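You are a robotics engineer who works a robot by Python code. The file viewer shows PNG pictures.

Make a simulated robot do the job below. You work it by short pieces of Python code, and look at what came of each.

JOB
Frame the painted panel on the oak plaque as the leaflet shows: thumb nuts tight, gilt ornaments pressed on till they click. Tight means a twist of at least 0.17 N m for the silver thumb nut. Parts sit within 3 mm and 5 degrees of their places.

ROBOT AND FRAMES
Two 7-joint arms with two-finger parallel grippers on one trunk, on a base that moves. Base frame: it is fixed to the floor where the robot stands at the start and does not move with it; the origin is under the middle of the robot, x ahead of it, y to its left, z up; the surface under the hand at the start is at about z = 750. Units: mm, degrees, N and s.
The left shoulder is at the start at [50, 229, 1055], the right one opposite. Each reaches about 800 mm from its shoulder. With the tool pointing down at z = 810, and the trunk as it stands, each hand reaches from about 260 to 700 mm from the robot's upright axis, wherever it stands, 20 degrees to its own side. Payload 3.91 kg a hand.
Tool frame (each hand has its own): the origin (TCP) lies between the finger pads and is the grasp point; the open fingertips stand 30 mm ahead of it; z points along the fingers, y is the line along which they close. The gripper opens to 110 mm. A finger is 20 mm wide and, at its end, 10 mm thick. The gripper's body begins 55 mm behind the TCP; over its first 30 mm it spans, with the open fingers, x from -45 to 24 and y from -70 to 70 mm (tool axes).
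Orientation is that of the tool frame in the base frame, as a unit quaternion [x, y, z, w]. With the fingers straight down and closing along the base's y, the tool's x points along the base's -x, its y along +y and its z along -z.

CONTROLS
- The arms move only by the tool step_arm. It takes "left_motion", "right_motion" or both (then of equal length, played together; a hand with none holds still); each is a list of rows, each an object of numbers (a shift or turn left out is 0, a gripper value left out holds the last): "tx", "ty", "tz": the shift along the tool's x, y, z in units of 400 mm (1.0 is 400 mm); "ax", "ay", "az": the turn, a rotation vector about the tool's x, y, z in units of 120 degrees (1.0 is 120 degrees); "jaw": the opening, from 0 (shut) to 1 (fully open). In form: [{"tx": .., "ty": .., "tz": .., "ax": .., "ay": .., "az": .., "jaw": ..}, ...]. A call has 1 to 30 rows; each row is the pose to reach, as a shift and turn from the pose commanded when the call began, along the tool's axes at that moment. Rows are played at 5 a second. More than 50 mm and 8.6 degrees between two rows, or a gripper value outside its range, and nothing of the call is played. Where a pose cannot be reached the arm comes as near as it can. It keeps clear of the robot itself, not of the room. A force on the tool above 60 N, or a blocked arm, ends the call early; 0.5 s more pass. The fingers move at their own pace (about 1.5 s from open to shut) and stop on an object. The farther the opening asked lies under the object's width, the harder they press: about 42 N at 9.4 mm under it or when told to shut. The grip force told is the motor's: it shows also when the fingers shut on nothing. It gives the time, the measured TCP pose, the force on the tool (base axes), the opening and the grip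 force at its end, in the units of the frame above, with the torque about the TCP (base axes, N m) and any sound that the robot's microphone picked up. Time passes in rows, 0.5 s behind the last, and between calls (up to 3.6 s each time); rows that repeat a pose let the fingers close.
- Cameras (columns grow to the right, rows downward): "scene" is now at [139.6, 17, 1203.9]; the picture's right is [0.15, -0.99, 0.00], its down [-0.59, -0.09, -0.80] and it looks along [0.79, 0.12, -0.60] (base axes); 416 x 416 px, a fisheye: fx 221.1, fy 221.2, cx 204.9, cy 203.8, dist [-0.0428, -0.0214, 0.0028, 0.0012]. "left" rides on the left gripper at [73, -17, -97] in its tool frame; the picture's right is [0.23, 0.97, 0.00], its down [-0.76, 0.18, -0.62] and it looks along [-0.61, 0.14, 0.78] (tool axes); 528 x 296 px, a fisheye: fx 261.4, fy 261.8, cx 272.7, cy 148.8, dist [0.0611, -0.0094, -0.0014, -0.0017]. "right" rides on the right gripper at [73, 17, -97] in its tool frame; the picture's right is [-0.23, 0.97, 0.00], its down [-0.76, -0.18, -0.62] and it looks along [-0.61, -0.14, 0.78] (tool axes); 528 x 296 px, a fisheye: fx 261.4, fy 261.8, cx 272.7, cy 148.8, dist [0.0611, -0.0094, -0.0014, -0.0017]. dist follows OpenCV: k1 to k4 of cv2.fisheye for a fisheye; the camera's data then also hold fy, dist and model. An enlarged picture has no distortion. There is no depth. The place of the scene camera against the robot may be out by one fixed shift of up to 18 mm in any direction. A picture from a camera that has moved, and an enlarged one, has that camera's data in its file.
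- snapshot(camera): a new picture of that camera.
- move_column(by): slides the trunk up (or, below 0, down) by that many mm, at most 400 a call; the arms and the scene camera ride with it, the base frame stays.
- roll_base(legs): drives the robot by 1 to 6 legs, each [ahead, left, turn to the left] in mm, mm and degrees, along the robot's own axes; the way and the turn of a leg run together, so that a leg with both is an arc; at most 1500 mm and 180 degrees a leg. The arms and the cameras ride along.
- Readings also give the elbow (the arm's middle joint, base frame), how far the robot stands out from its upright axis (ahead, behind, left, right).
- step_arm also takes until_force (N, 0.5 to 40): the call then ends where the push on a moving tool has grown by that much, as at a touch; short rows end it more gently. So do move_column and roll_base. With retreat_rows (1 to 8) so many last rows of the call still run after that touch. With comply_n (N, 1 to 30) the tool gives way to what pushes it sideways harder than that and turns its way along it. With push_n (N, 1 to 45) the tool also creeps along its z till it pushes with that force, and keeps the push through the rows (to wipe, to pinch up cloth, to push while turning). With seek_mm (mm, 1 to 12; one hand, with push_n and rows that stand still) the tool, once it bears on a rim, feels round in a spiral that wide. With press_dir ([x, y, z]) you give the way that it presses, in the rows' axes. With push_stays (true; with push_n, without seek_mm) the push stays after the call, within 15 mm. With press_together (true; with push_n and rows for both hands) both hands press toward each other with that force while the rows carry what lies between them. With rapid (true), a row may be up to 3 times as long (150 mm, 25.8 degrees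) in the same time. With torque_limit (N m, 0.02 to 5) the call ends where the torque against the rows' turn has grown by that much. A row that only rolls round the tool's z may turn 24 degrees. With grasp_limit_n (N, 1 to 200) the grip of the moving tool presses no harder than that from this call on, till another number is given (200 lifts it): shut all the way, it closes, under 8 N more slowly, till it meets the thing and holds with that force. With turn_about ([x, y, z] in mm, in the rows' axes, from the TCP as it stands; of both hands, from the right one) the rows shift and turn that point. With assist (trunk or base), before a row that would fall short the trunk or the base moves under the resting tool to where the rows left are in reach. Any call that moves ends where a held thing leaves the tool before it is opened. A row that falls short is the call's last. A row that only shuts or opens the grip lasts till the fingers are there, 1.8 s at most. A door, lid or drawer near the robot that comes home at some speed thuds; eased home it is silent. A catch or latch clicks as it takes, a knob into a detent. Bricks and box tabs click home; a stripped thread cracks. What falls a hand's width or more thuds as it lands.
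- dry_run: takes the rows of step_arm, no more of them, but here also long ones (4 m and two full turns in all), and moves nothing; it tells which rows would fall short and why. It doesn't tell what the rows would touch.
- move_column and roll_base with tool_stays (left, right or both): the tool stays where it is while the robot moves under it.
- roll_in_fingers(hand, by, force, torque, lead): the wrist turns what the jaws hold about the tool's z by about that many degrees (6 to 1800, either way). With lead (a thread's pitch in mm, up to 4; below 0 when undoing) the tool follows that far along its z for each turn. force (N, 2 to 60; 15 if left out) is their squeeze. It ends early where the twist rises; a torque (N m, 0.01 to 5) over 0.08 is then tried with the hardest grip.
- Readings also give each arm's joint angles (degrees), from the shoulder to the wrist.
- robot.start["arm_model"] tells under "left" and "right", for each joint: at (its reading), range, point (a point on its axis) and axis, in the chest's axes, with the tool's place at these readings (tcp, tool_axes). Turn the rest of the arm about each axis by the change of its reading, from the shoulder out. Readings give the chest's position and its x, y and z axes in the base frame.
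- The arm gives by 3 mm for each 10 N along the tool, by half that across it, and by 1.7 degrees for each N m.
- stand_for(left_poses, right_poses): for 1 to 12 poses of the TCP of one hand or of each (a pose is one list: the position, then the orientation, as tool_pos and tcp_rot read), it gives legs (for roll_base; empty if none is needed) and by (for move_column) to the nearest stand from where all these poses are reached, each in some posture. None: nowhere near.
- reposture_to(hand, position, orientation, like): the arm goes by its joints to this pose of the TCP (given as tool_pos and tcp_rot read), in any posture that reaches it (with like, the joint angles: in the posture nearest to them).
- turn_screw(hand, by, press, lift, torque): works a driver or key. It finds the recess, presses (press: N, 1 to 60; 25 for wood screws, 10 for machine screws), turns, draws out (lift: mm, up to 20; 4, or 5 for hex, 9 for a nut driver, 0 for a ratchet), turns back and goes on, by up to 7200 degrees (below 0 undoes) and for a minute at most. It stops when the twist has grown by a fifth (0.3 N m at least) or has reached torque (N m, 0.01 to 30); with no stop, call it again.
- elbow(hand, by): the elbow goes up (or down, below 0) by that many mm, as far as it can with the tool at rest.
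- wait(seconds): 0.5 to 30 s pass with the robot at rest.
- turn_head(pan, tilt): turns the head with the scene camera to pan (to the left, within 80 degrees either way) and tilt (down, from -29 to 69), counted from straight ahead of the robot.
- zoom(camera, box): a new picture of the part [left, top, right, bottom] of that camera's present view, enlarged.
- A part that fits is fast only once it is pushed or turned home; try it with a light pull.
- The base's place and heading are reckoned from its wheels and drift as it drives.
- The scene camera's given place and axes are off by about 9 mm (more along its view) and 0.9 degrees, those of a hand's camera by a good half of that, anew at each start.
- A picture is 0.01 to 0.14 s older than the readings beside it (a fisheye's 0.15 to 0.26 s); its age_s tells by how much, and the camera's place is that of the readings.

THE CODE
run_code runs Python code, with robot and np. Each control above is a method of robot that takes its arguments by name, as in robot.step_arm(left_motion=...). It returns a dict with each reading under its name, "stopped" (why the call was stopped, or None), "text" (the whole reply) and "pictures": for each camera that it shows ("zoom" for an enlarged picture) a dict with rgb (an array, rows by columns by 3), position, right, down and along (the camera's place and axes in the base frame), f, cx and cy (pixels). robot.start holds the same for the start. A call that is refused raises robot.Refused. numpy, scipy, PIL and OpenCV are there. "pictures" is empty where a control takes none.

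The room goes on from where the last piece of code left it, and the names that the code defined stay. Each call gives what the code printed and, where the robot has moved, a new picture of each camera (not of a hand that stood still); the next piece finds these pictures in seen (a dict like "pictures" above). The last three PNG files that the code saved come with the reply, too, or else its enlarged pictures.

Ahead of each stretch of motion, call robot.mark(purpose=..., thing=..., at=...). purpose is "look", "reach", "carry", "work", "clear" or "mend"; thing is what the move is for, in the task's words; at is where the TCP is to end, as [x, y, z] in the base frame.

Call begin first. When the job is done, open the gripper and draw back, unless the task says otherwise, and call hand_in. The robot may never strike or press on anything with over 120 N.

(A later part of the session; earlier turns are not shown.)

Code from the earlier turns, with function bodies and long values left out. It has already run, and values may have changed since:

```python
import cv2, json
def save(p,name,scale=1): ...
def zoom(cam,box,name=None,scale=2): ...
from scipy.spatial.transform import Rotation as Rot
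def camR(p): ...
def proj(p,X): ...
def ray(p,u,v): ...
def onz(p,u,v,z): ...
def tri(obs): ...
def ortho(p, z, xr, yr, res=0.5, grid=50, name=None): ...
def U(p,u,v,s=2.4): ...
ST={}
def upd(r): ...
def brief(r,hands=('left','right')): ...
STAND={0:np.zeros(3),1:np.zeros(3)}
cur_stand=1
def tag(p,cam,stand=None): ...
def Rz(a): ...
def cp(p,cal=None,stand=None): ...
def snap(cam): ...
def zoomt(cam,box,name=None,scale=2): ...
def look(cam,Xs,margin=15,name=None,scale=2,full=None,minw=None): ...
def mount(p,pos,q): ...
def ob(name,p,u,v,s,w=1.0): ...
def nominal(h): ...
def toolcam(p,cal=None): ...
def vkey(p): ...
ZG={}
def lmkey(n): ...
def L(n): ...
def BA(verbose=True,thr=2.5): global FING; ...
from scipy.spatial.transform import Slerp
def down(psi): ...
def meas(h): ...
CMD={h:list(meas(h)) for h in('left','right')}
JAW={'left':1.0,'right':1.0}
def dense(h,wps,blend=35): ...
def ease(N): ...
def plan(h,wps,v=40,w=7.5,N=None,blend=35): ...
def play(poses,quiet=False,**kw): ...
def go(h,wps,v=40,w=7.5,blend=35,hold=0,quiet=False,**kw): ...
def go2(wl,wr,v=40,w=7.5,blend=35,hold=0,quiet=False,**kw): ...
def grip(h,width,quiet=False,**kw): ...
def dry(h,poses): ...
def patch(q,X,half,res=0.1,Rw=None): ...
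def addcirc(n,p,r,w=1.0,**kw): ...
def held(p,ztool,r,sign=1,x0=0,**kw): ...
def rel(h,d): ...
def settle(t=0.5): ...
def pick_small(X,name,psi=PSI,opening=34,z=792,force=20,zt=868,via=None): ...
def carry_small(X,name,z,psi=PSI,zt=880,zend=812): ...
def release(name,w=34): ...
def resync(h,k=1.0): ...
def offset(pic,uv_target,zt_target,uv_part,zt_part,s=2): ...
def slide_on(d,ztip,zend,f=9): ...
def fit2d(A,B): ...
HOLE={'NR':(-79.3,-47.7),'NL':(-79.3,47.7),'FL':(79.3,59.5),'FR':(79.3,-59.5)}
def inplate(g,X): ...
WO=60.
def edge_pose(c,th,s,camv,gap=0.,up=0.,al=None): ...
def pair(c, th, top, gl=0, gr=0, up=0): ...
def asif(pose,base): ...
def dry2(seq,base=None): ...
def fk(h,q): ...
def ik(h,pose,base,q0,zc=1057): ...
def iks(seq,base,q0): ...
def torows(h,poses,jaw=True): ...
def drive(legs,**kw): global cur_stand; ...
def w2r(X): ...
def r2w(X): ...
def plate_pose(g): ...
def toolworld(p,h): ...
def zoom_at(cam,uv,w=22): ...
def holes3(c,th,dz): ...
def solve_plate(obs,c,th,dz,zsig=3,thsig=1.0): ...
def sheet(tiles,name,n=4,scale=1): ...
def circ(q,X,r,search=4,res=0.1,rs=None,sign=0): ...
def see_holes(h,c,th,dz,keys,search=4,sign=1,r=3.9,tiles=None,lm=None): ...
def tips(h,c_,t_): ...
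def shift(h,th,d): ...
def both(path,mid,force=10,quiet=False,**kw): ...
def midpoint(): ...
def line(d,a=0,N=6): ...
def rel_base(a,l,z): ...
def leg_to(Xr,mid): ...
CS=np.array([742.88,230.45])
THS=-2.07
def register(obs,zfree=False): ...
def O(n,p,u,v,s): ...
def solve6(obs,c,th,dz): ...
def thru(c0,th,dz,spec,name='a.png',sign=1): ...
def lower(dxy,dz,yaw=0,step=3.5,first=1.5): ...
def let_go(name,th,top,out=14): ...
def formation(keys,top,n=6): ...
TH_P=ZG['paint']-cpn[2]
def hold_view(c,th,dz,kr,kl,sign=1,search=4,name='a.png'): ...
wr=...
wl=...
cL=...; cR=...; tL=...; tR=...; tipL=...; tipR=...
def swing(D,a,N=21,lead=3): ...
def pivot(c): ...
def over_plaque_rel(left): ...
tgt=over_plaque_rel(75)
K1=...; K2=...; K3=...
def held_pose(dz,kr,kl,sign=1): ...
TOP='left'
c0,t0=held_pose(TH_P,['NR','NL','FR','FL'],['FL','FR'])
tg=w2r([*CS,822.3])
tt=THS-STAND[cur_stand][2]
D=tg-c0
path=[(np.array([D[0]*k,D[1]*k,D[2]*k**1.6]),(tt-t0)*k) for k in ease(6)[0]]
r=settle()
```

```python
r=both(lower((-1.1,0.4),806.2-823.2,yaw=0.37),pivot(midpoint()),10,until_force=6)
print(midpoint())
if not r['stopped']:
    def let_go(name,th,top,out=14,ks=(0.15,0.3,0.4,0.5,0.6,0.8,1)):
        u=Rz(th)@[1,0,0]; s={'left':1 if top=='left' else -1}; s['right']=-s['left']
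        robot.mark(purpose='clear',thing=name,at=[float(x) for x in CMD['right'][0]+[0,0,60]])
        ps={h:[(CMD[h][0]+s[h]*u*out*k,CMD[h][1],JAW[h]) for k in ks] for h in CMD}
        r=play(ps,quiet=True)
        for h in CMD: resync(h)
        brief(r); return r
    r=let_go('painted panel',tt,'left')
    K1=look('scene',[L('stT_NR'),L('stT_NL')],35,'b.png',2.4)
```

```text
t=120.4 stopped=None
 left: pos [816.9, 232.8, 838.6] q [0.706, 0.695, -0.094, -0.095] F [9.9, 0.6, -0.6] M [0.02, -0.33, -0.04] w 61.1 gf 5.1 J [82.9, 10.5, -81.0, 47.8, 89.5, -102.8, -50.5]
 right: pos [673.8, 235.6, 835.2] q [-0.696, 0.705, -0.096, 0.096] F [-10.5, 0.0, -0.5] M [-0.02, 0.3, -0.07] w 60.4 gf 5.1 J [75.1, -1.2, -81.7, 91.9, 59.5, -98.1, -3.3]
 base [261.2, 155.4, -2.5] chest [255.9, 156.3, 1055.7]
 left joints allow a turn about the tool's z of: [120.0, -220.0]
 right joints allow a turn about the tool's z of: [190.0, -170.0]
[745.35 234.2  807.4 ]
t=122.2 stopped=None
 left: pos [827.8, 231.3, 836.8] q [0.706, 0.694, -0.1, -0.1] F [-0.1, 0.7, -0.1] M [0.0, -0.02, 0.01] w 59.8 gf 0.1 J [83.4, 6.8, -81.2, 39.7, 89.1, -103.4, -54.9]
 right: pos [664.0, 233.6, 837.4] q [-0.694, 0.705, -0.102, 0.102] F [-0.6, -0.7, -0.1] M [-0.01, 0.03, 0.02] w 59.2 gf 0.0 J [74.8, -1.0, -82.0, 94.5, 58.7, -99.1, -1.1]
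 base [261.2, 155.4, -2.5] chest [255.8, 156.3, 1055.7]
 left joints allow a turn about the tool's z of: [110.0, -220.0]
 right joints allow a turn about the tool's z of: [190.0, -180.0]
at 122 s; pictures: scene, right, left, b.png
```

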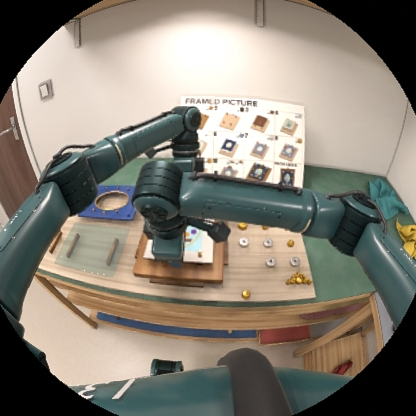

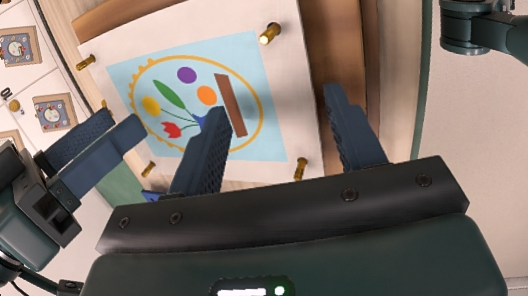

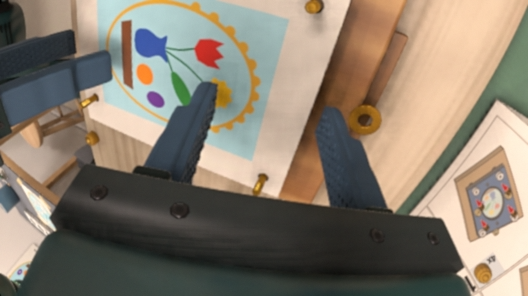

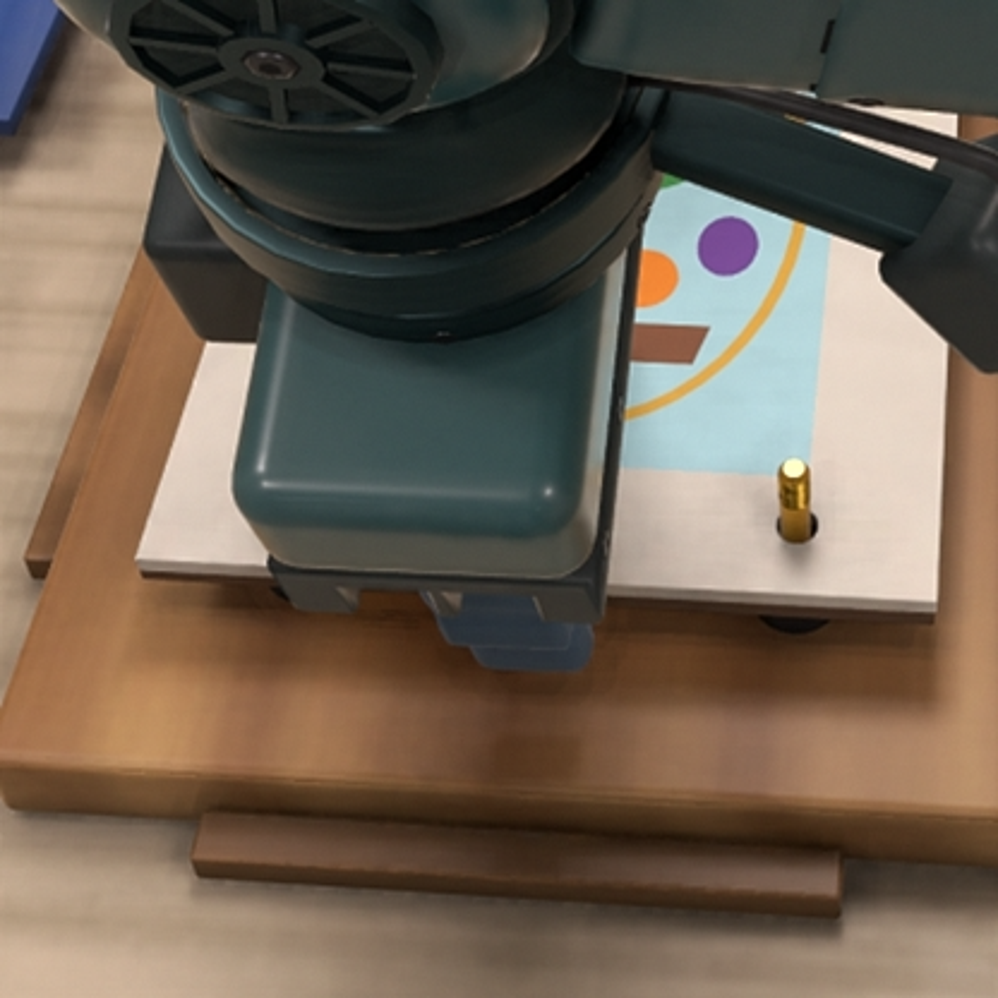

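```python
tt=THS-STAND[cur_stand][2]; cs=w2r([*CS,806])
cg,thg=plate_pose('glass'); cu,thu=plate_pose('blue'); print(cg,thg,cu,thu)
bt=tuple(cs[:2]+Rz(tt)[:2,:2]@[-482,122])+(tt,); print(bt)
def seqcarry(c,th):
    return [pair(c+[0,0,20],th,'right',10,10),pair(c,th,'right'),pair(c+[0,0,30],th,'right')]+[pair([*(c[:2]+(cs[:2]-c[:2])*k),843],th+90*k,'right') for k in(.2,.4,.6,.8,1)]+[pair(cs,tt,'right'),pair(cs,tt,'right',12,12),pair(cs+[0,0,45],tt,'right',12,12)]
for c,th in((cg,thg),(cu,thu)):
    iks(seqcarry(c,th),bt,{'left':[85,15,-85,60,85,-90,-135],'right':[85,15,-85,60,85,-90,45]})
```

```text
[686.5  474.32 772.72] -91.79804585810398 [862.83 470.61 772.72] -91.76544904183062
(np.float64(268.08353830455684), np.float64(369.94120554898245), np.float64(-1.767387265443818))
left [  76.   59.  -82.  113.   91.  -76. -127.] 0.0
left [  74.   57.  -84.  113.   88.  -74. -126.] 0.0
left [  77.   57.  -82.  114.   92.  -77. -125.] 0.0
left [ 82.  51. -80. 119.  88. -80. -94.] 0.0
left [ 82.  40. -81. 121.  80. -82. -64.] 0.0
left [ 83.  26. -83. 117.  73. -87. -36.] 0.0
left [ 84.  10. -84. 106.  70. -93. -14.] 0.0
left [ 84.  -6. -85.  88.  68. -97.   2.] 0.0
left [ 81.  -6. -88.  88.  65. -93.   2.] 0.0
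left [ 81.  -6. -88.  90.  65. -94.   4.] 0.0
left [ 85.  -6. -84.  90.  69. -98.   4.] 0.0
right [ 75.  18. -82.  99.  80. -79.  79.] 0.0
right [ 74.  17. -84.  97.  78. -78.  79.] 0.0
right [ 76.  17. -82.  98.  80. -80.  80.] 0.0
right [ 80.  20. -77.  92.  90. -87.  52.] 0.0
right [ 80.  21. -76.  81.  94. -93.  24.] 0.0
right [ 82.  19. -76.  70.  95. -99.  -2.] 0.0
right [  84.   16.  -78.   59.   94. -104.  -28.] 0.0
right [  86.   14.  -81.   52.   92. -107.  -51.] 0.0
right [  83.   14.  -82.   51.   90. -103.  -52.] 0.0
right [  83.   11.  -82.   44.   90. -103.  -56.] 0.0
right [  87.   11.  -81.   45.   91. -108.  -55.] 0.0
left [  78.   32.  -78.   62.   93.  -83. -153.] 0.0
left [  77.   31.  -78.   61.   92.  -81. -152.] 0.0
left [  79.   32.  -78.   62.   93.  -84. -151.] 0.0
left [  82.   35.  -77.   83.   89.  -83. -115.] 0.0
left [ 81.  32. -78.  96.  81. -82. -81.] 0.0
left [ 81.  23. -80. 102.  73. -86. -49.] 0.0
left [ 82.  10. -81.  99.  68. -93. -21.] 0.0
left [ 82.  -6. -82.  88.  65. -99.   1.] 0.0
left [ 79.  -6. -86.  88.  62. -95.   1.] 0.0
left [ 78.  -6. -86.  90.  62. -96.   3.] 0.0
left [  82.   -6.  -81.   90.   66. -100.    3.] 0.0
right [ 81.  -1. -80.  42.  88. -79.  41.] 0.0
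right [ 79.  -4. -81.  38.  88. -77.  40.] 0.0
right [ 82.  -3. -80.  40.  89. -80.  41.] 0.0
right [ 86.   1. -77.  40.  93. -89.  20.] 0.0
right [ 86.   3. -77.  38.  94. -95.  -1.] 0.0
right [  86.    5.  -78.   37.   94. -100.  -21.] 0.0
right [  86.    9.  -80.   42.   93. -104.  -38.] 0.0
right [  86.   14.  -81.   51.   92. -106.  -51.] 0.0
right [  83.   14.  -82.   51.   91. -103.  -52.] 0.0
right [  84.   11.  -83.   44.   90. -103.  -56.] 0.0
right [  88.   11.  -82.   45.   92. -107.  -55.] 0.0
at 122 s; pictures: none, as the robot has not moved
```

```python
def transit(c0,th0,top0,c1,th1,top1,g0,g1,n=6):
    a=pair(c0,th0,top0,*g0); b=pair(c1,th1,top1,*g1); out={}
    for h in a:
        ra=a[h][0]-c0; rb=b[h][0]-c1; aa=np.arctan2(ra[1],ra[0]); da=(np.arctan2(rb[1],rb[0])-aa+np.pi)%(2*np.pi)-np.pi
        S=Slerp([0,1],Rot.concatenate([a[h][1],b[h][1]])); w=[]
        for k in np.arange(0,n+1)/n:
            rad=np.hypot(*ra[:2])*(1-k)+np.hypot(*rb[:2])*k+(28*np.sin(np.pi*k) if top0!=top1 else 0)
            w.append((c0+(c1-c0)*k+[rad*np.cos(aa+da*k),rad*np.sin(aa+da*k),ra[2]*(1-k)+rb[2]*k],S(k),WO))
        out[h]=w
    return out['left'],out['right']
relg=Rz(-tt)@(cg-[bt[0],bt[1],0]); print(relg)
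wl,wr=transit(cs+[0,0,42],tt,'left',rel_base(relg[0],relg[1]-20,848),tt-90,'right',(10,10),(12,12))
t=dry2([{'left':a[:2],'right':b_[:2]} for a,b_ in zip(wl,wr)]+[{h:asif(s[h],bt) for h in s} for s in seqcarry(cg,thg)])['text']
if t.startswith('every'):
    robot.mark(purpose='reach',thing='glass pane',at=[684,400,804])
    r=go2(wl,wr,v=35,w=7.5,quiet=True); print(r['stopped'])
    bx,by,bh=ST['robot x, y, heading']; d=Rz(-bh)@[bt[0]-bx,bt[1]-by,0]; print(d)
    r=drive([[float(d[0])+2,float(d[1]),float(tt-bh)]]); r=settle()
    for h in CMD: resync(h)
    M1=zoomt('scene',[120,190,235,295],'a.png',2.4); M2=zoomt('scene',[225,190,325,290],'b.png',2.4)
```

```text
[414.99 117.23 772.72]
every row is in reach
None
[ -2.48 214.64   0.  ]
t=128.1 stopped=None
 left: pos [691.3, 537.4, 878.8] q [0.99, -0.006, -0.002, 0.139] F [-0.7, -0.1, -0.1] M [-0.02, -0.01, -0.01] w 59.8 gf 0.0 J [73.8, 54.0, -69.4, 112.8, 92.7, -87.0, -121.9]
 right: pos [688.0, 370.1, 878.7] q [0.006, 0.99, 0.14, -0.002] F [-0.5, -0.4, 0.0] M [-0.02, -0.02, 0.0] w 59.2 gf 0.2 J [71.9, 19.0, -67.9, 100.8, 79.7, -92.8, 76.0]
 base [265.6, 367.8, -1.7] chest [264.6, 368.4, 1057.9]
{'left': array([684.53, 536.1 , 879.28]), 'right': array([682.44, 368.56, 879.55])}
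at 129 s; pictures: scene, right, left, a.png, b.png
```

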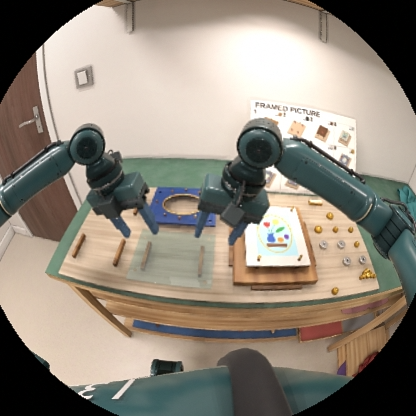

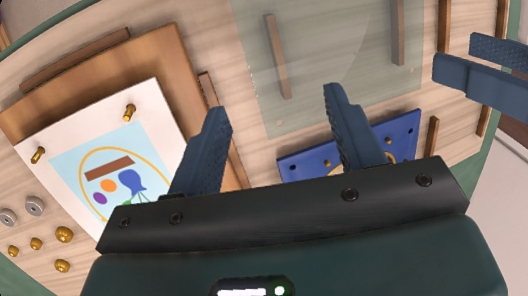

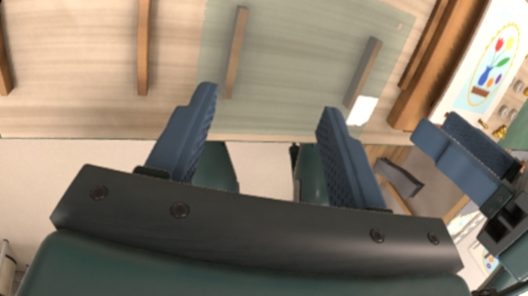

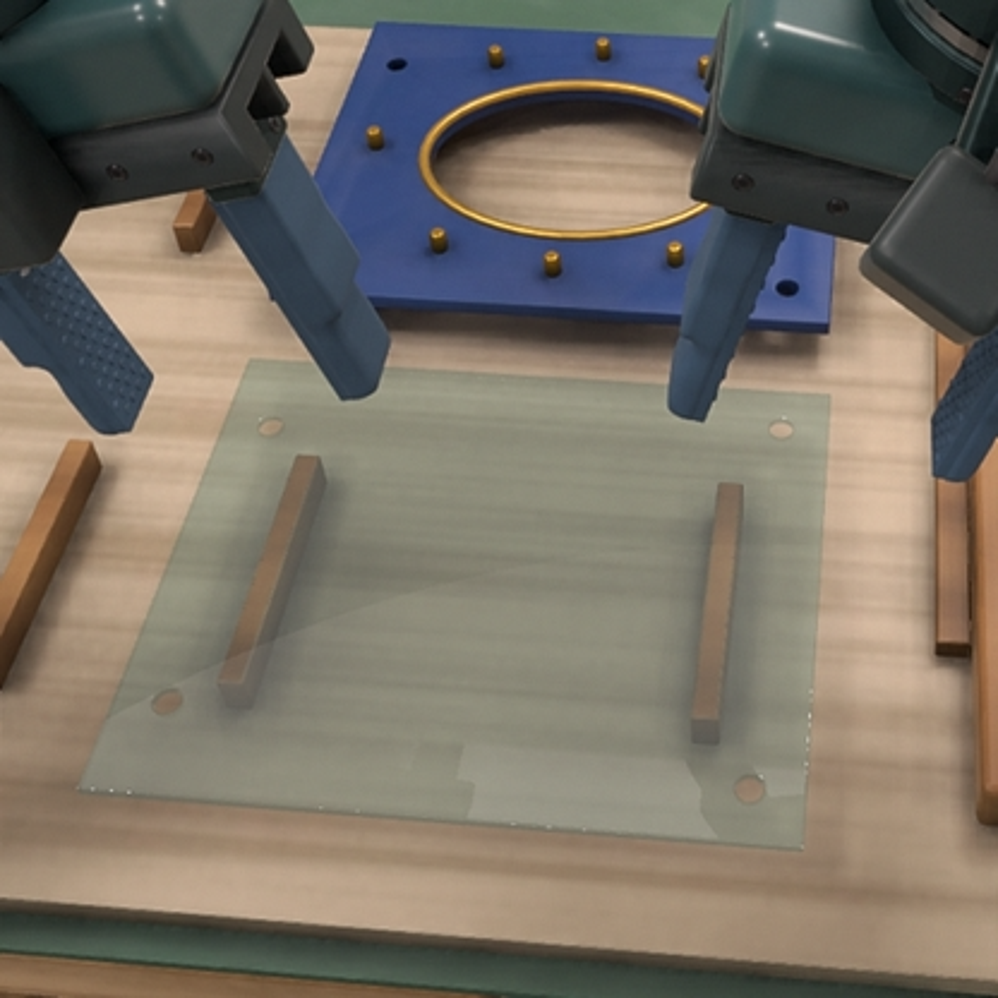

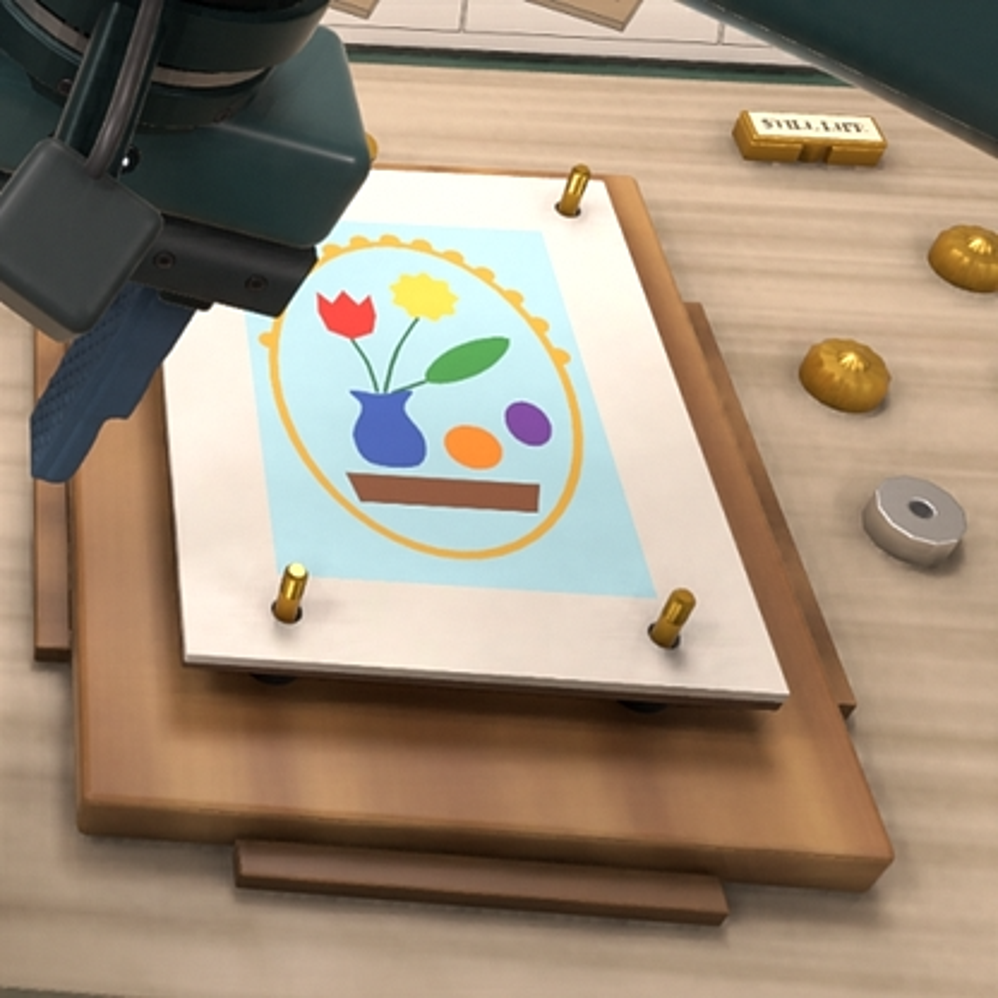

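```python
register([O('stT_NR',M2,684,596,2.4),O('stT_NL',M2,295,571,2.4),O('stT_FR',M2,582,169,2.4),O('nut_2',M2,921,508,2.4),O('blue_NR',M1,787,287,2.4),O('blue_FL',M1,397,64,2.4),O('glass_FL',M1,271,427,2.4),O('glass_FR',M1,781,429,2.4),O('glass_NL',M1,167,701,2.4),O('glass_NR',M1,750,789,2.4)])
cg,thg=plate_pose('glass'); print(cg,thg); TH_G=1.5; TOP='right'
a=pair(cg,thg,'right',10,10,up=35); b=pair(cg,thg,'right',7,7,up=2)
r=go2([(*a['left'],WO),(*b['left'],WO)],[(*a['right'],WO),(*b['right'],WO)],v=20,blend=15,quiet=True)
r=settle(); brief(r)
cR,tR,tipR,cL,tL,tipL,oR,oL=hold_view(cg,thg,TH_G,['FR','FL'],['NL','NR'],sign=-1)
```

```text
stand [-6.05  4.11 -0.43] res [[0.2, -0.5], [0.4, -0.8], [1.0, -0.0], [-0.3, 0.4], [0.1, 0.4], [-0.2, 0.1], [-0.1, -0.2], [0.1, 0.1], [-0.2, 0.5], [-0.9, -0.3]]
[688.94 471.1  772.72] -91.66587435698118
t=130.7 stopped=None
 left: pos [691.6, 548.3, 807.1] q [0.99, -0.015, -0.003, 0.138] F [-0.8, -1.4, 0.9] M [0.01, 0.02, 0.06] w 59.8 gf 0.1 J [65.6, 55.3, -72.6, 111.0, 85.9, -79.4, -127.5]
 right: pos [686.0, 392.6, 806.7] q [0.015, 0.99, 0.14, 0.004] F [-0.1, -0.7, 0.1] M [0.02, 0.0, -0.05] w 59.2 gf 0.1 J [65.4, 16.2, -73.4, 97.6, 71.1, -86.0, 75.9]
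 base [262.2, 368.7, -1.8] chest [265.3, 368.2, 1058.5]
right FR off [-0.4 -1. ] r 3.7 s 1.27
right FL off [ 0.4 -1.2] r 3.7 s 1.7
plate [688.53 469.94 773.65 -91.75] d [-0.4  -1.16  0.93 -0.08] res 0.006720632982737053
right pad tip in plate frame [97.5  -0.04 -3.98]
left NL off [-0.5  0.2] r 3.6 s 1.28
left NR off [-1.9 -0.3] r 4.1 s 0.98
plate [689.24 471.56 774.46 -91.36] d [0.3  0.46 1.74 0.31] res 0.015212906680366282
left pad tip in plate frame [-97.33   0.62  -4.39]
at 131 s; pictures: scene, right, left, a.png
```

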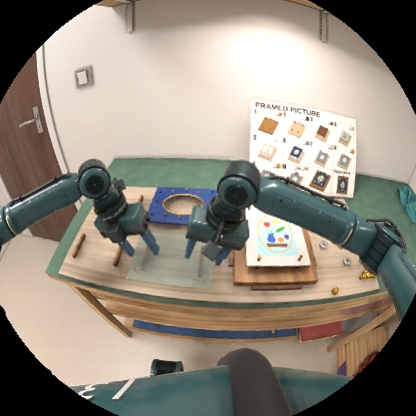

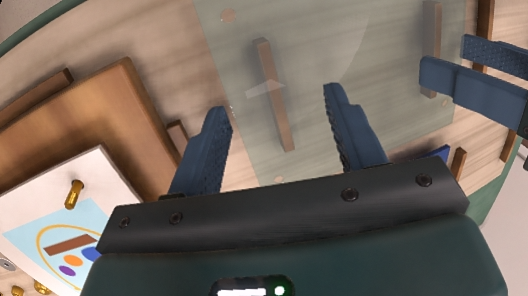

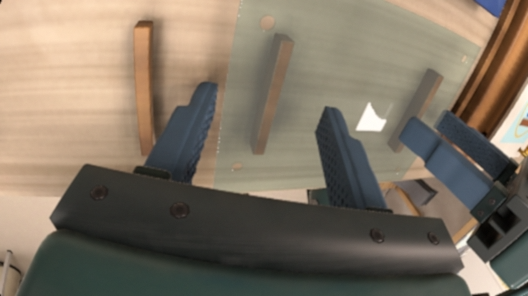

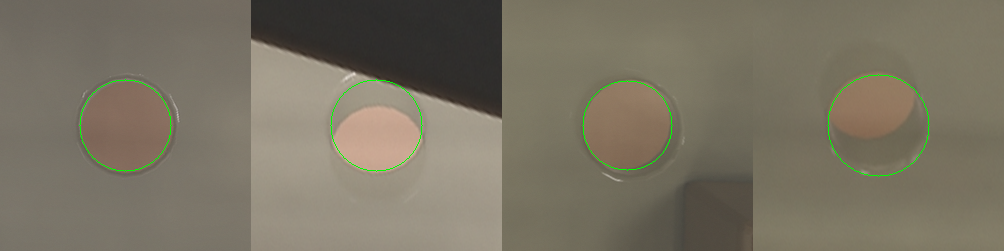

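```python
def lens(q,X,tiles=None,half=9):
    im,d=patch(q,X,half,0.08); f=cv2.GaussianBlur(im.astype(np.float32),(0,0),1.5); m=(f[...,0]-f[...,1])/(f[...,0]+f[...,1]+1)
    ring=np.hypot(*np.meshgrid(d,d)); bg=np.median(m[(ring>6)&(ring<8)]); pk=np.percentile(m[ring<5],92)
    n,lab,st,cen=cv2.connectedComponentsWithStats((m>(bg+pk)/2).astype(np.uint8))
    c=len(d)//2; i=min((j for j in range(1,n) if st[j,4]>800),key=lambda j:np.hypot(*(cen[j]-c)))
    Y=np.array([X[0]+np.interp(cen[i][1],range(len(d)),d),X[1]+np.interp(cen[i][0],range(len(d)),d),X[2]])
    if tiles is not None:
        im=im.copy(); cs_,_=cv2.findContours((lab==i).astype(np.uint8),cv2.RETR_EXTERNAL,cv2.CHAIN_APPROX_NONE); cv2.drawContours(im,cs_,-1,(0,255,0),1); tiles.append(im)
    return Y
def see_glass(h,c,th,keys,tiles):
    full=snap(h); out=[]
    for k in keys:
        X=holes3(c,th,TH_G)[k]; p=zoom_at(h,proj(toolworld(full,h),X)[0]); q=toolworld(p,h); Y=lens(q,X,tiles); out.append((k,q,proj(q,Y)[0])); print(h,k,(Y-X)[:2])
    return out
def glass_view(c,th,kr=('FR','FL'),kl=('NL','NR','FL')):
    T=[];res=[]
    for h,ks in(('right',kr),('left',kl)):
        o=see_glass(h,c,th,ks,T); c_,t_=solve_plate(o,c,th,TH_G); res+=[c_,t_,tips(h,c_,t_)]
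        if len(ks)>2: solve6(o,c_,t_,TH_G)
    sheet(T,'a.png'); return res
cR,tR,tipR,cL,tL,tipL=glass_view(cg,thg)
r=go2([(shift('left',tL,np.array([-94.5,0,-5])-tipL),)],[(shift('right',tR,np.array([94.5,0,-5])-tipR),)],v=2.5)
r=both([([0,0,0],0)]*6,midpoint(),10)
cR,tR,tipR,cL,tL,tipL=glass_view(cg,thg)
```

```text
right FR [-0.53 -1.13]
right FL [-0.73 -1.27]
plate [688.53 469.91 772.49 -91.73] d [-0.41 -1.19 -0.23 -0.07] res 0.0018223498718733023
right pad tip in plate frame [97.47 -0.06 -2.83]
left NL [-0.45  0.26]
left NR [-0.33  0.24]
left FL [-0.21  0.35]
plate [688.61 471.32 772.68 -91.6 ] d [-0.32  0.22 -0.04  0.07] res 0.051549500826483956
left pad tip in plate frame [-97.58   0.83  -2.62]
plate6 xyz yaw pitch roll [688.64 471.37 772.66 -91.6    0.09   0.17] res 0.0017833565358283511
t=131.5 stopped=None
 left: pos [691.2, 545.8, 805.1] q [0.99, -0.015, -0.003, 0.138] F [-0.6, 0.1, -0.1] M [-0.02, 0.03, -0.01] w 59.8 gf 0.0 J [65.4, 55.1, -72.8, 111.1, 85.6, -79.2, -127.2]
 right: pos [685.6, 395.3, 804.4] q [0.015, 0.99, 0.139, 0.003] F [-0.3, 0.3, 0.6] M [-0.03, -0.01, -0.02] w 59.2 gf 0.1 J [65.2, 15.9, -73.5, 97.2, 70.8, -85.7, 75.9]
 base [262.2, 368.7, -1.8] chest [265.3, 368.3, 1058.5]
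 left joints allow a turn about the tool's z of: [40.0, -300.0]
 right joints allow a turn about the tool's z of: [120.0, -250.0]
t=132.9 stopped=None
 left: pos [691.5, 542.8, 804.7] q [0.991, -0.013, -0.003, 0.13] F [-0.3, 8.9, 1.5] M [0.32, 0.03, -0.03] w 61.1 gf 4.5 J [65.6, 54.2, -73.0, 111.0, 84.8, -80.0, -126.1]
 right: pos [687.3, 399.6, 804.2] q [0.016, 0.991, 0.13, 0.004] F [-1.2, -10.8, 1.8] M [-0.35, 0.04, -0.01] w 60.4 gf 4.7 J [65.6, 14.5, -73.9, 95.9, 70.5, -86.6, 76.3]
 base [262.2, 368.7, -1.8] chest [265.1, 368.1, 1058.5]
 left joints allow a turn about the tool's z of: [40.0, -300.0]
 right joints allow a turn about the tool's z of: [120.0, -250.0]
right FR [-0.15  0.21]
right FL [0.26 0.17]
plate [688.75 471.29 773.19 -91.68] d [-0.19  0.19  0.47 -0.02] res 0.0032559145137733368
right pad tip in plate frame [93.14  0.72 -5.77]
left NL [0.26 0.37]
left NR [0.5  0.35]
left FL [0.5  0.86]
plate [689.26 471.38 772.42 -91.58] d [ 0.32  0.28 -0.3   0.08] res 0.06127452321084335
left pad tip in plate frame [-93.23   0.15  -4.58]
plate6 xyz yaw pitch roll [689.31 471.44 772.44 -91.6    0.15   0.19] res 0.002798257591390153
at 133 s; pictures: scene, right, left, a.png
```

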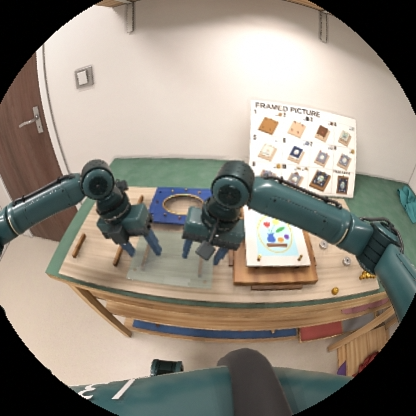

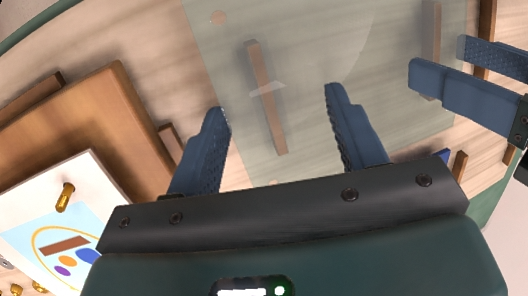

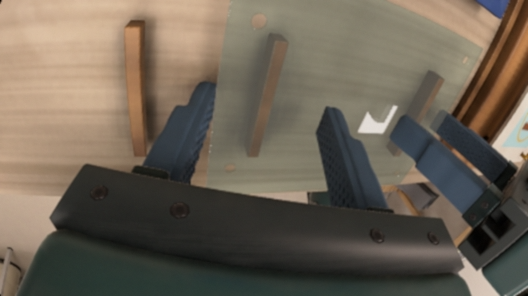

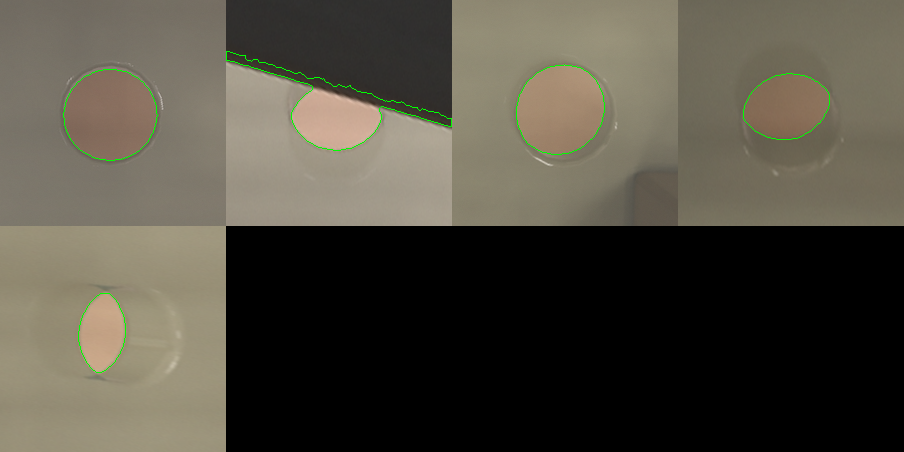

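```python
def swing(D,a,N=21,lead=4,nz=9):
    s=np.r_[np.zeros(lead),ease(N)[0]]; z=np.r_[ease(nz)[0],np.ones(len(s)-nz)]
    return [(np.array([D[0]*k,D[1]*k,D[2]*zz]),a*k) for k,zz in zip(s,z)]
robot.mark(purpose='carry',thing='glass pane',at=[818,228,840])
c0=(cR+cL)/2; t0=(tR+tL)/2; tt=THS-STAND[cur_stand][2]; tgt=w2r([*CS,842])
r=both(swing(tgt-c0,tt-t0),pivot(c0),10)
r=settle(); print(midpoint(),tgt)
K1=look('scene',[L('stT_NR'),L('stT_NL'),L('stT_FR')+[0,0,30]],30,'b.png',2.4)
```

```text
t=138.4 stopped=None
 left: pos [674.8, 235.9, 874.2] q [0.711, 0.691, 0.089, 0.096] F [-10.4, -1.3, -0.2] M [0.01, 0.35, -0.06] w 60.9 gf 5.1 J [76.9, -6.6, -77.1, 87.4, 60.5, -102.8, -2.8]
 right: pos [819.4, 221.8, 873.4] q [-0.689, 0.713, 0.096, -0.092] F [10.0, 0.5, -0.7] M [0.03, -0.32, -0.11] w 60.5 gf 5.3 J [82.3, 14.1, -72.0, 51.1, 83.3, -110.0, -52.6]
 base [262.2, 368.7, -1.8] chest [265.3, 368.2, 1058.5]
 left joints allow a turn about the tool's z of: [170.0, -180.0]
 right joints allow a turn about the tool's z of: [220.0, -120.0]
[747.25 228.65 844.3 ] [749.09 230.05 842.  ]
at 139 s; pictures: scene, right, left, b.png
```

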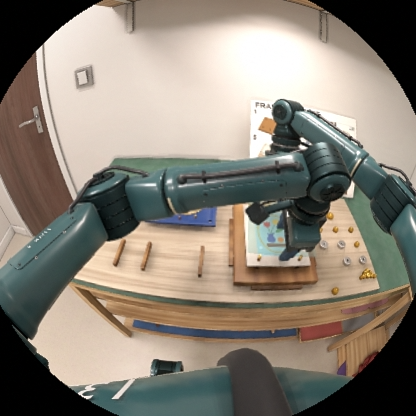

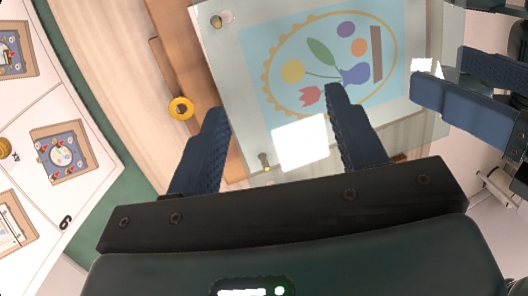

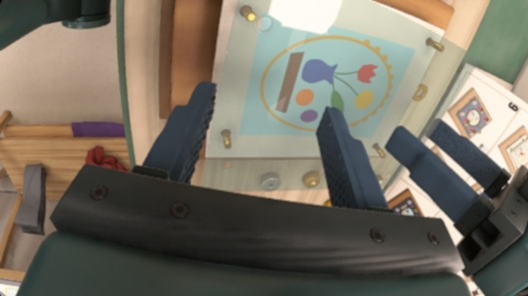

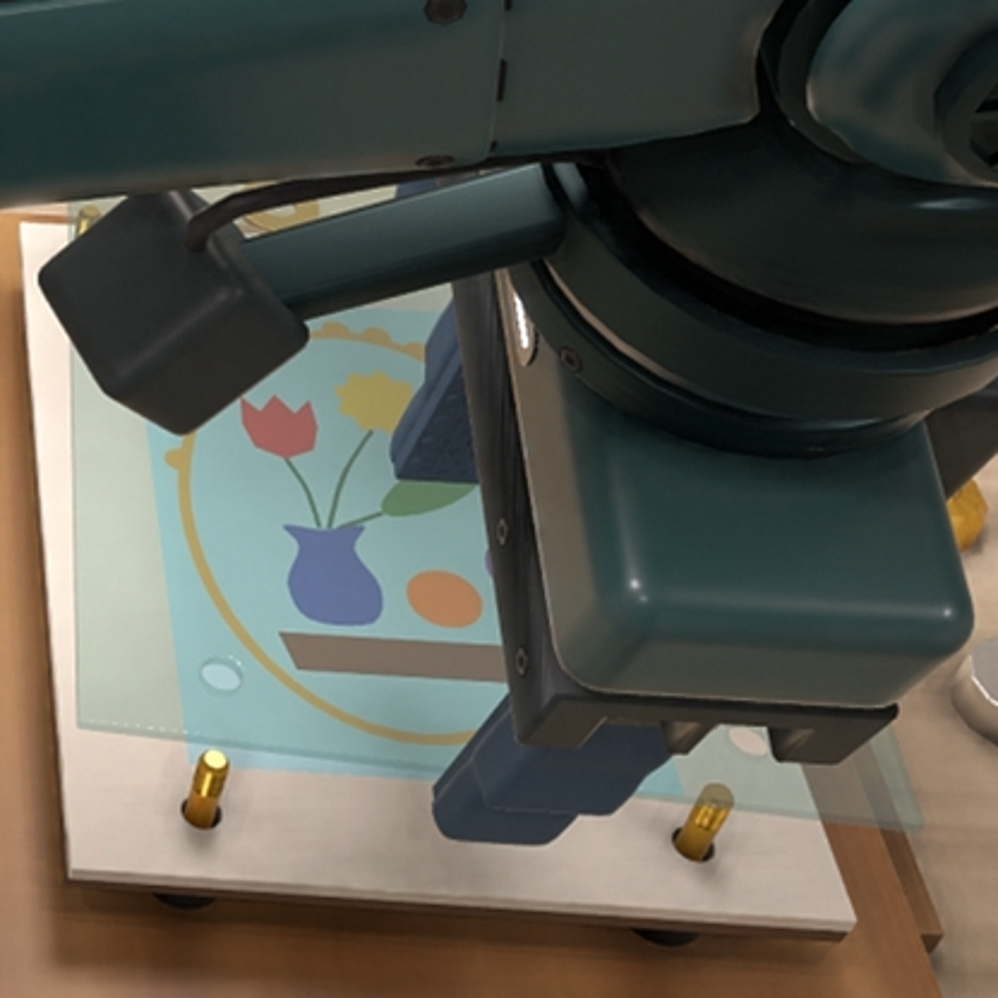

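```python
brief(ST|{'stopped':None})
c0=midpoint()-[0,0,2]; th=-5.5; T=[]
for h,ks in (('right',['FR','NR','FL']),('left',['NL','NR','FL'])):
    full=snap(h)
    for k in ks:
        X=holes3(c0,th,TH_G)[k]; p=zoom_at(h,proj(toolworld(full,h),X)[0],30); q=toolworld(p,h); im,d=patch(q,X,14,0.08); T.append(im); globals()[f'Q_{h}_{k}']=(q,X)
sheet(T,'a.png',3)
```

```text
t=138.9 stopped=None
 left: pos [675.0, 235.5, 874.1] q [0.712, 0.69, 0.089, 0.096] F [-10.6, -0.7, -0.8] M [0.0, 0.35, -0.08] w 60.9 gf 5.4 J [76.9, -6.7, -77.1, 87.3, 60.5, -102.8, -2.9]
 right: pos [819.5, 221.8, 873.5] q [-0.689, 0.713, 0.096, -0.093] F [10.2, 0.7, -0.7] M [0.0, -0.32, -0.07] w 60.5 gf 5.6 J [82.3, 14.1, -72.0, 51.2, 83.3, -110.0, -52.6]
 base [262.2, 368.7, -1.8] chest [265.4, 368.2, 1058.5]
 right joints allow a turn about the tool's z of: [220.0, -120.0]
 stopped in row 3 (right hand): the force on the tool changed by as much as was asked; the commanded pose now lies on the row's line, as far along as the tool got
 stopped in row 6 (right hand): the force on the tool changed by as much as was asked; the commanded pose now lies on the row's line, as far along as the tool got
 left joints allow a turn about the tool's z of: [170.0, -180.0]
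at 139 s; pictures: a.png
```

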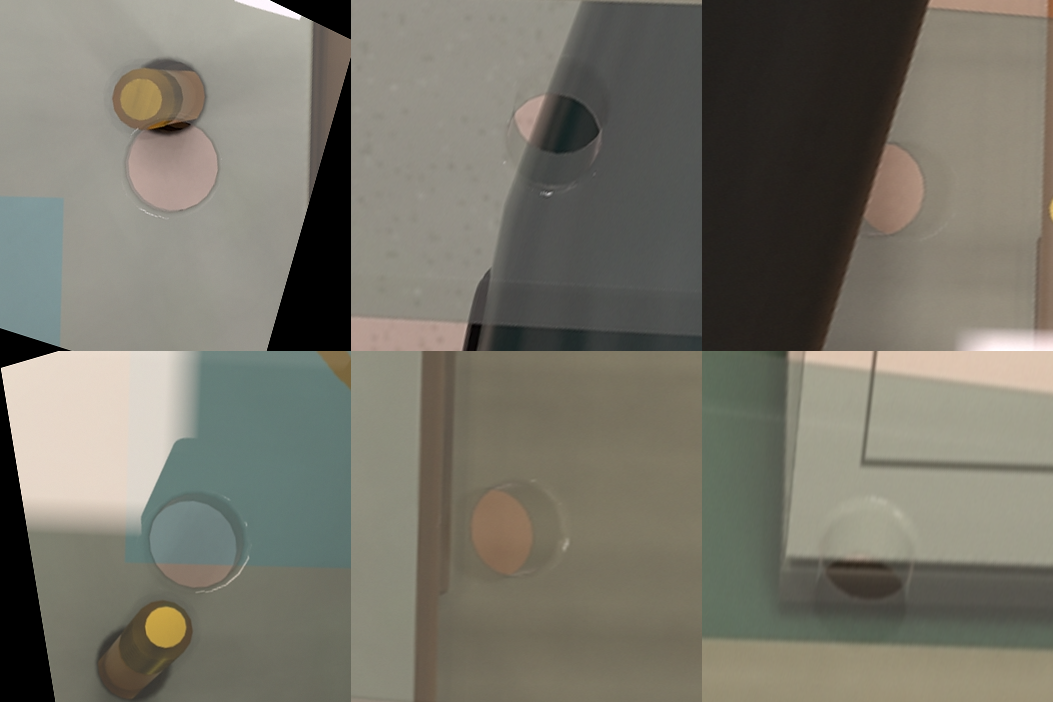

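```python
def tilepx(qX,col,row,res=0.08,c=175):
    q,X=qX; return q,proj(q,X+[-(row-c)*res,-(col-c)*res,0])[0]
oR=[('FR',*tilepx(Q_right_FR,173,166)),('NR',*tilepx(Q_right_NR,206,123))]
oL=[('NL',*tilepx(Q_left_NL,194,193)),('NR',*tilepx(Q_left_NR,151,181)),('FL',*tilepx(Q_left_FL,162,224))]
cR,tR=solve_plate(oR,c0,th,TH_G,thsig=5); tipR=tips('right',cR,tR); cL,tL=solve_plate(oL,c0,th,TH_G,thsig=5); tipL=tips('left',cL,tL); x6=solve6(oL,cL,tL,TH_G)
q,uv=tilepx(Q_right_FR,141,99); sFR=onz(q,*uv,ZG['stT']); q,uv=tilepx(Q_left_NL,166,276); sNL=onz(q,*uv,ZG['stT'])
hFR=holes3(cR,tR,0)['FR']; hNL=holes3(cL,tL,0)['NL']
print('FR',sFR,sFR-hFR,w2r(L('stT_FR')),'NL',sNL,sNL-hNL,w2r(L('stT_NL')))
for h in CMD: print(h,np.degrees((meas(h)[1]*pair(c0,tt,'right')[h][1].inv()).as_rotvec()),np.degrees((CMD[h][1]*pair(c0,tt,'right')[h][1].inv()).as_rotvec()))
```

```text
plate [746.94 228.27 838.92  -4.76] d [-0.31 -0.38 -3.38  0.74] res 0.011349389683031338
right pad tip in plate frame [94.05  0.6  -2.36]
plate [747.17 228.11 839.99  -4.77] d [-0.08 -0.54 -2.31  0.73] res 0.9024591441553526
left pad tip in plate frame [-94.12   0.04  -2.77]
plate6 xyz yaw pitch roll [746.98 228.03 839.28  -4.63   0.3    1.55] res 0.010756787131829388
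FR [826.5  167.9  818.52] [  5.19   5.73 -20.4 ] [826.77 168.09 818.52] NL [670.16 279.23 818.52] [ -1.67  -3.14 -21.47] [670.99 280.1  818.52]
left [-0.3   0.97 -0.21] [-0.09  0.09 -0.12]
right [-0.04 -0.64 -0.32] [ 0.1  -0.01 -0.1 ]
at 139 s; pictures: none, as the robot has not moved
```

```python
for k in [k for k in ST if k.startswith('stopped in')]: del ST[k]
dz=821.8-839.4
sh={'right':np.array([1.4+0.3-0.6,1.3+5.5,dz]),'left':np.array([1.4-0.3+0.6,1.3-5.5,dz])}
ps={h:[(CMD[h][0]+sh[h]*[k,k,k**1.4],CMD[h][1],JAW[h]) for k in ease(5)[0]] for h in CMD}
keep={h:CMD[h][1] for h in CMD}
r=play(ps,quiet=True)
for h in CMD: CMD[h][1]=keep[h]
r=settle(); brief(r)
def glass_tiles(c0,th):
    T=[]
    for h,ks in (('right',['FR','NR','FL']),('left',['NL','NR','FL'])):
        full=snap(h)
        for k in ks:
            X=holes3(c0,th,TH_G)[k]; p=zoom_at(h,proj(toolworld(full,h),X)[0],30); q=toolworld(p,h); im,d=patch(q,X,14,0.08); T.append(im); globals()[f'Q_{h}_{k}']=(q,X)
    sheet(T,'a.png',3)
c0=midpoint()-[0,0,5]; th=tt; glass_tiles(c0,th)
```

```text
t=140.8 stopped=None
 left: pos [676.2, 232.7, 857.9] q [0.711, 0.691, 0.088, 0.096] F [-10.7, 0.4, -0.2] M [0.04, 0.33, -0.05] w 61.1 gf 5.3 J [75.7, -7.0, -78.4, 86.2, 59.2, -101.3, -3.1]
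 right: pos [821.0, 227.0, 856.8] q [-0.691, 0.711, 0.095, -0.091] F [10.0, 0.3, -0.9] M [-0.03, -0.33, 0.06] w 60.4 gf 5.6 J [83.0, 13.4, -76.8, 50.0, 86.4, -106.7, -52.9]
 base [262.2, 368.7, -1.8] chest [264.3, 367.5, 1055.5]
at 141 s; pictures: scene, right, left, a.png
```

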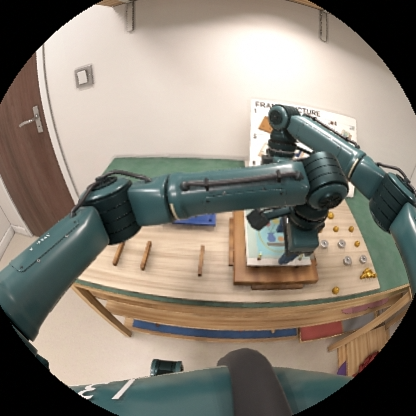

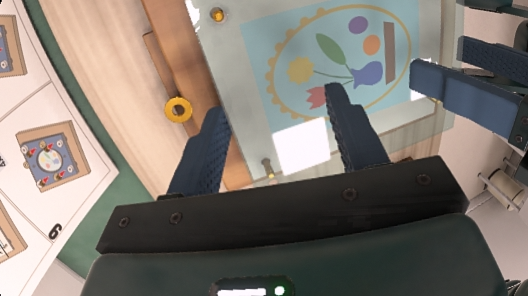

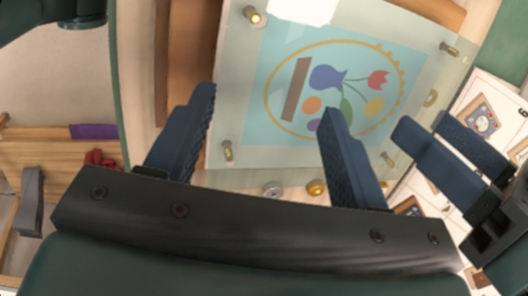

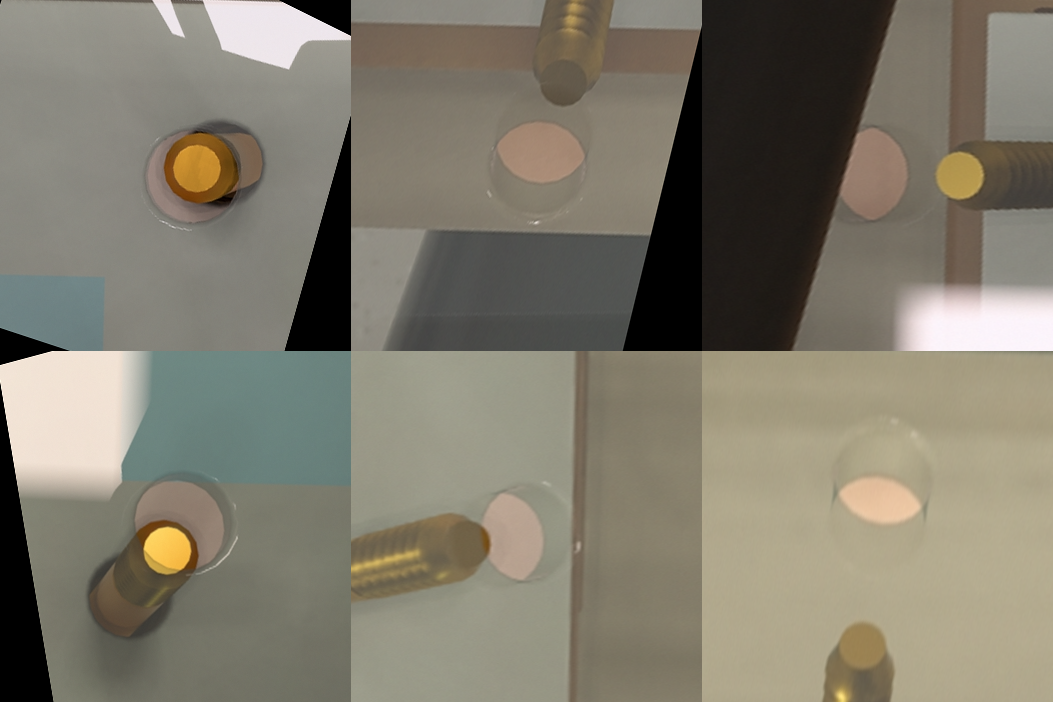

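```python
oR=[('FR',*tilepx(Q_right_FR,192,177)),('NR',*tilepx(Q_right_NR,190,152)),('FL',*tilepx(Q_right_FL,173,173))]
oL=[('NL',*tilepx(Q_left_NL,179,174)),('NR',*tilepx(Q_left_NR,162,185)),('FL',*tilepx(Q_left_FL,178,149))]
xR=solve6(oR,c0,th,TH_G); tips('right',xR[:3],xR[3]); xL=solve6(oL,c0,th,TH_G); tips('left',xL[:3],xL[3])
def hole6(x,k): return x[:3]+Rot.from_euler('ZYX',x[3:],degrees=True).apply([*HOLE[k],0])
q,uv=tilepx(Q_right_FR,197,168); sFR=onz(q,*uv,ZG['stT']); q,uv=tilepx(Q_left_NL,167,199); sNL=onz(q,*uv,ZG['stT'])
print('FR',sFR-hole6(xR,'FR'),'NL',sNL-hole6(xL,'NL'))
for x,Qs in((xR,[('NR',Q_right_NR,212,82),('FL',Q_right_FL,258,175)]),(xL,[('NR',Q_left_NR,116,191),('FL',Q_left_FL,160,294)])):
    for k,Q_,a,b_ in Qs:
        q,uv=tilepx(Q_,a,b_); print(k,onz(q,*uv,ZG['stT'])-hole6(x,k))
```

```text
plate6 xyz yaw pitch roll [748.62 228.83 822.63  -1.81  -0.46   1.04] res 0.006181067493546251
right pad tip in plate frame [93.74  0.59 -2.66]
plate6 xyz yaw pitch roll [748.04 230.03 823.08  -1.69   0.33   1.81] res 0.014156962096470086
left pad tip in plate frame [-93.66   0.27  -2.05]
FR [ 0.6   0.17 -3.65] NL [-0.02 -0.85 -6.54]
NR [ 1.15 -0.89 -2.6 ]
FL [-0.19  0.05 -5.82]
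NR [ 0.63 -1.08 -3.51]
FL [-0.55  0.23 -5.99]
at 141 s; pictures: none, as the robot has not moved
```

```python
sh={'right':np.array([0.3,-0.4+0.66,0]),'left':np.array([0.3,-0.4-0.66,0])}
zs=[0,-1.5,-4.5,-8,-11.5,-14.5,-17]
ps={h:[(CMD[h][0]+sh[h]+[0,0,z],CMD[h][1],JAW[h]) for z in zs] for h in CMD}
r=play(ps,until_force=6)
for h in CMD: CMD[h][1]=keep[h]
print(midpoint())
if not r['stopped']:
    r=let_go('glass pane',tt,'right')
    K1=look('scene',[L('stT_NR'),L('stT_NL')],35,'b.png',2.4)
```

```text
t=142.6 stopped=None
 left: pos [677.0, 229.5, 843.0] q [0.709, 0.693, 0.09, 0.096] F [-9.6, 1.3, 3.2] M [0.06, 0.37, 0.01] w 60.9 gf 4.1 J [74.4, -7.2, -79.7, 85.4, 57.9, -99.9, -2.9]
 right: pos [820.6, 227.5, 841.9] q [-0.69, 0.712, 0.095, -0.092] F [11.0, -0.5, 0.0] M [-0.02, -0.35, 0.04] w 60.4 gf 5.3 J [81.5, 13.2, -77.1, 49.6, 85.6, -105.2, -53.3]
 base [262.2, 368.7, -1.8] chest [264.2, 367.6, 1055.6]
 left joints allow a turn about the tool's z of: [170.0, -190.0]
 right joints allow a turn about the tool's z of: [220.0, -110.0]
[748.8  228.5  812.95]
t=144.3 stopped=None
 left: pos [669.4, 231.3, 840.7] q [0.709, 0.691, 0.094, 0.1] F [0.6, 0.3, 0.9] M [0.01, -0.01, 0.0] w 59.8 gf 0.0 J [73.9, -6.8, -80.2, 87.9, 57.0, -100.5, -1.2]
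 right: pos [832.5, 227.7, 839.9] q [-0.689, 0.711, 0.101, -0.099] F [-0.2, 0.5, -0.2] M [-0.01, 0.01, 0.01] w 59.2 gf 0.1 J [82.3, 9.7, -77.4, 41.7, 85.0, -105.5, -57.6]
 base [262.2, 368.7, -1.8] chest [264.2, 367.6, 1055.6]
 left joints allow a turn about the tool's z of: [180.0, -190.0]
 right joints allow a turn about the tool's z of: [230.0, -110.0]
at 144 s; pictures: scene, right, left, b.png
```

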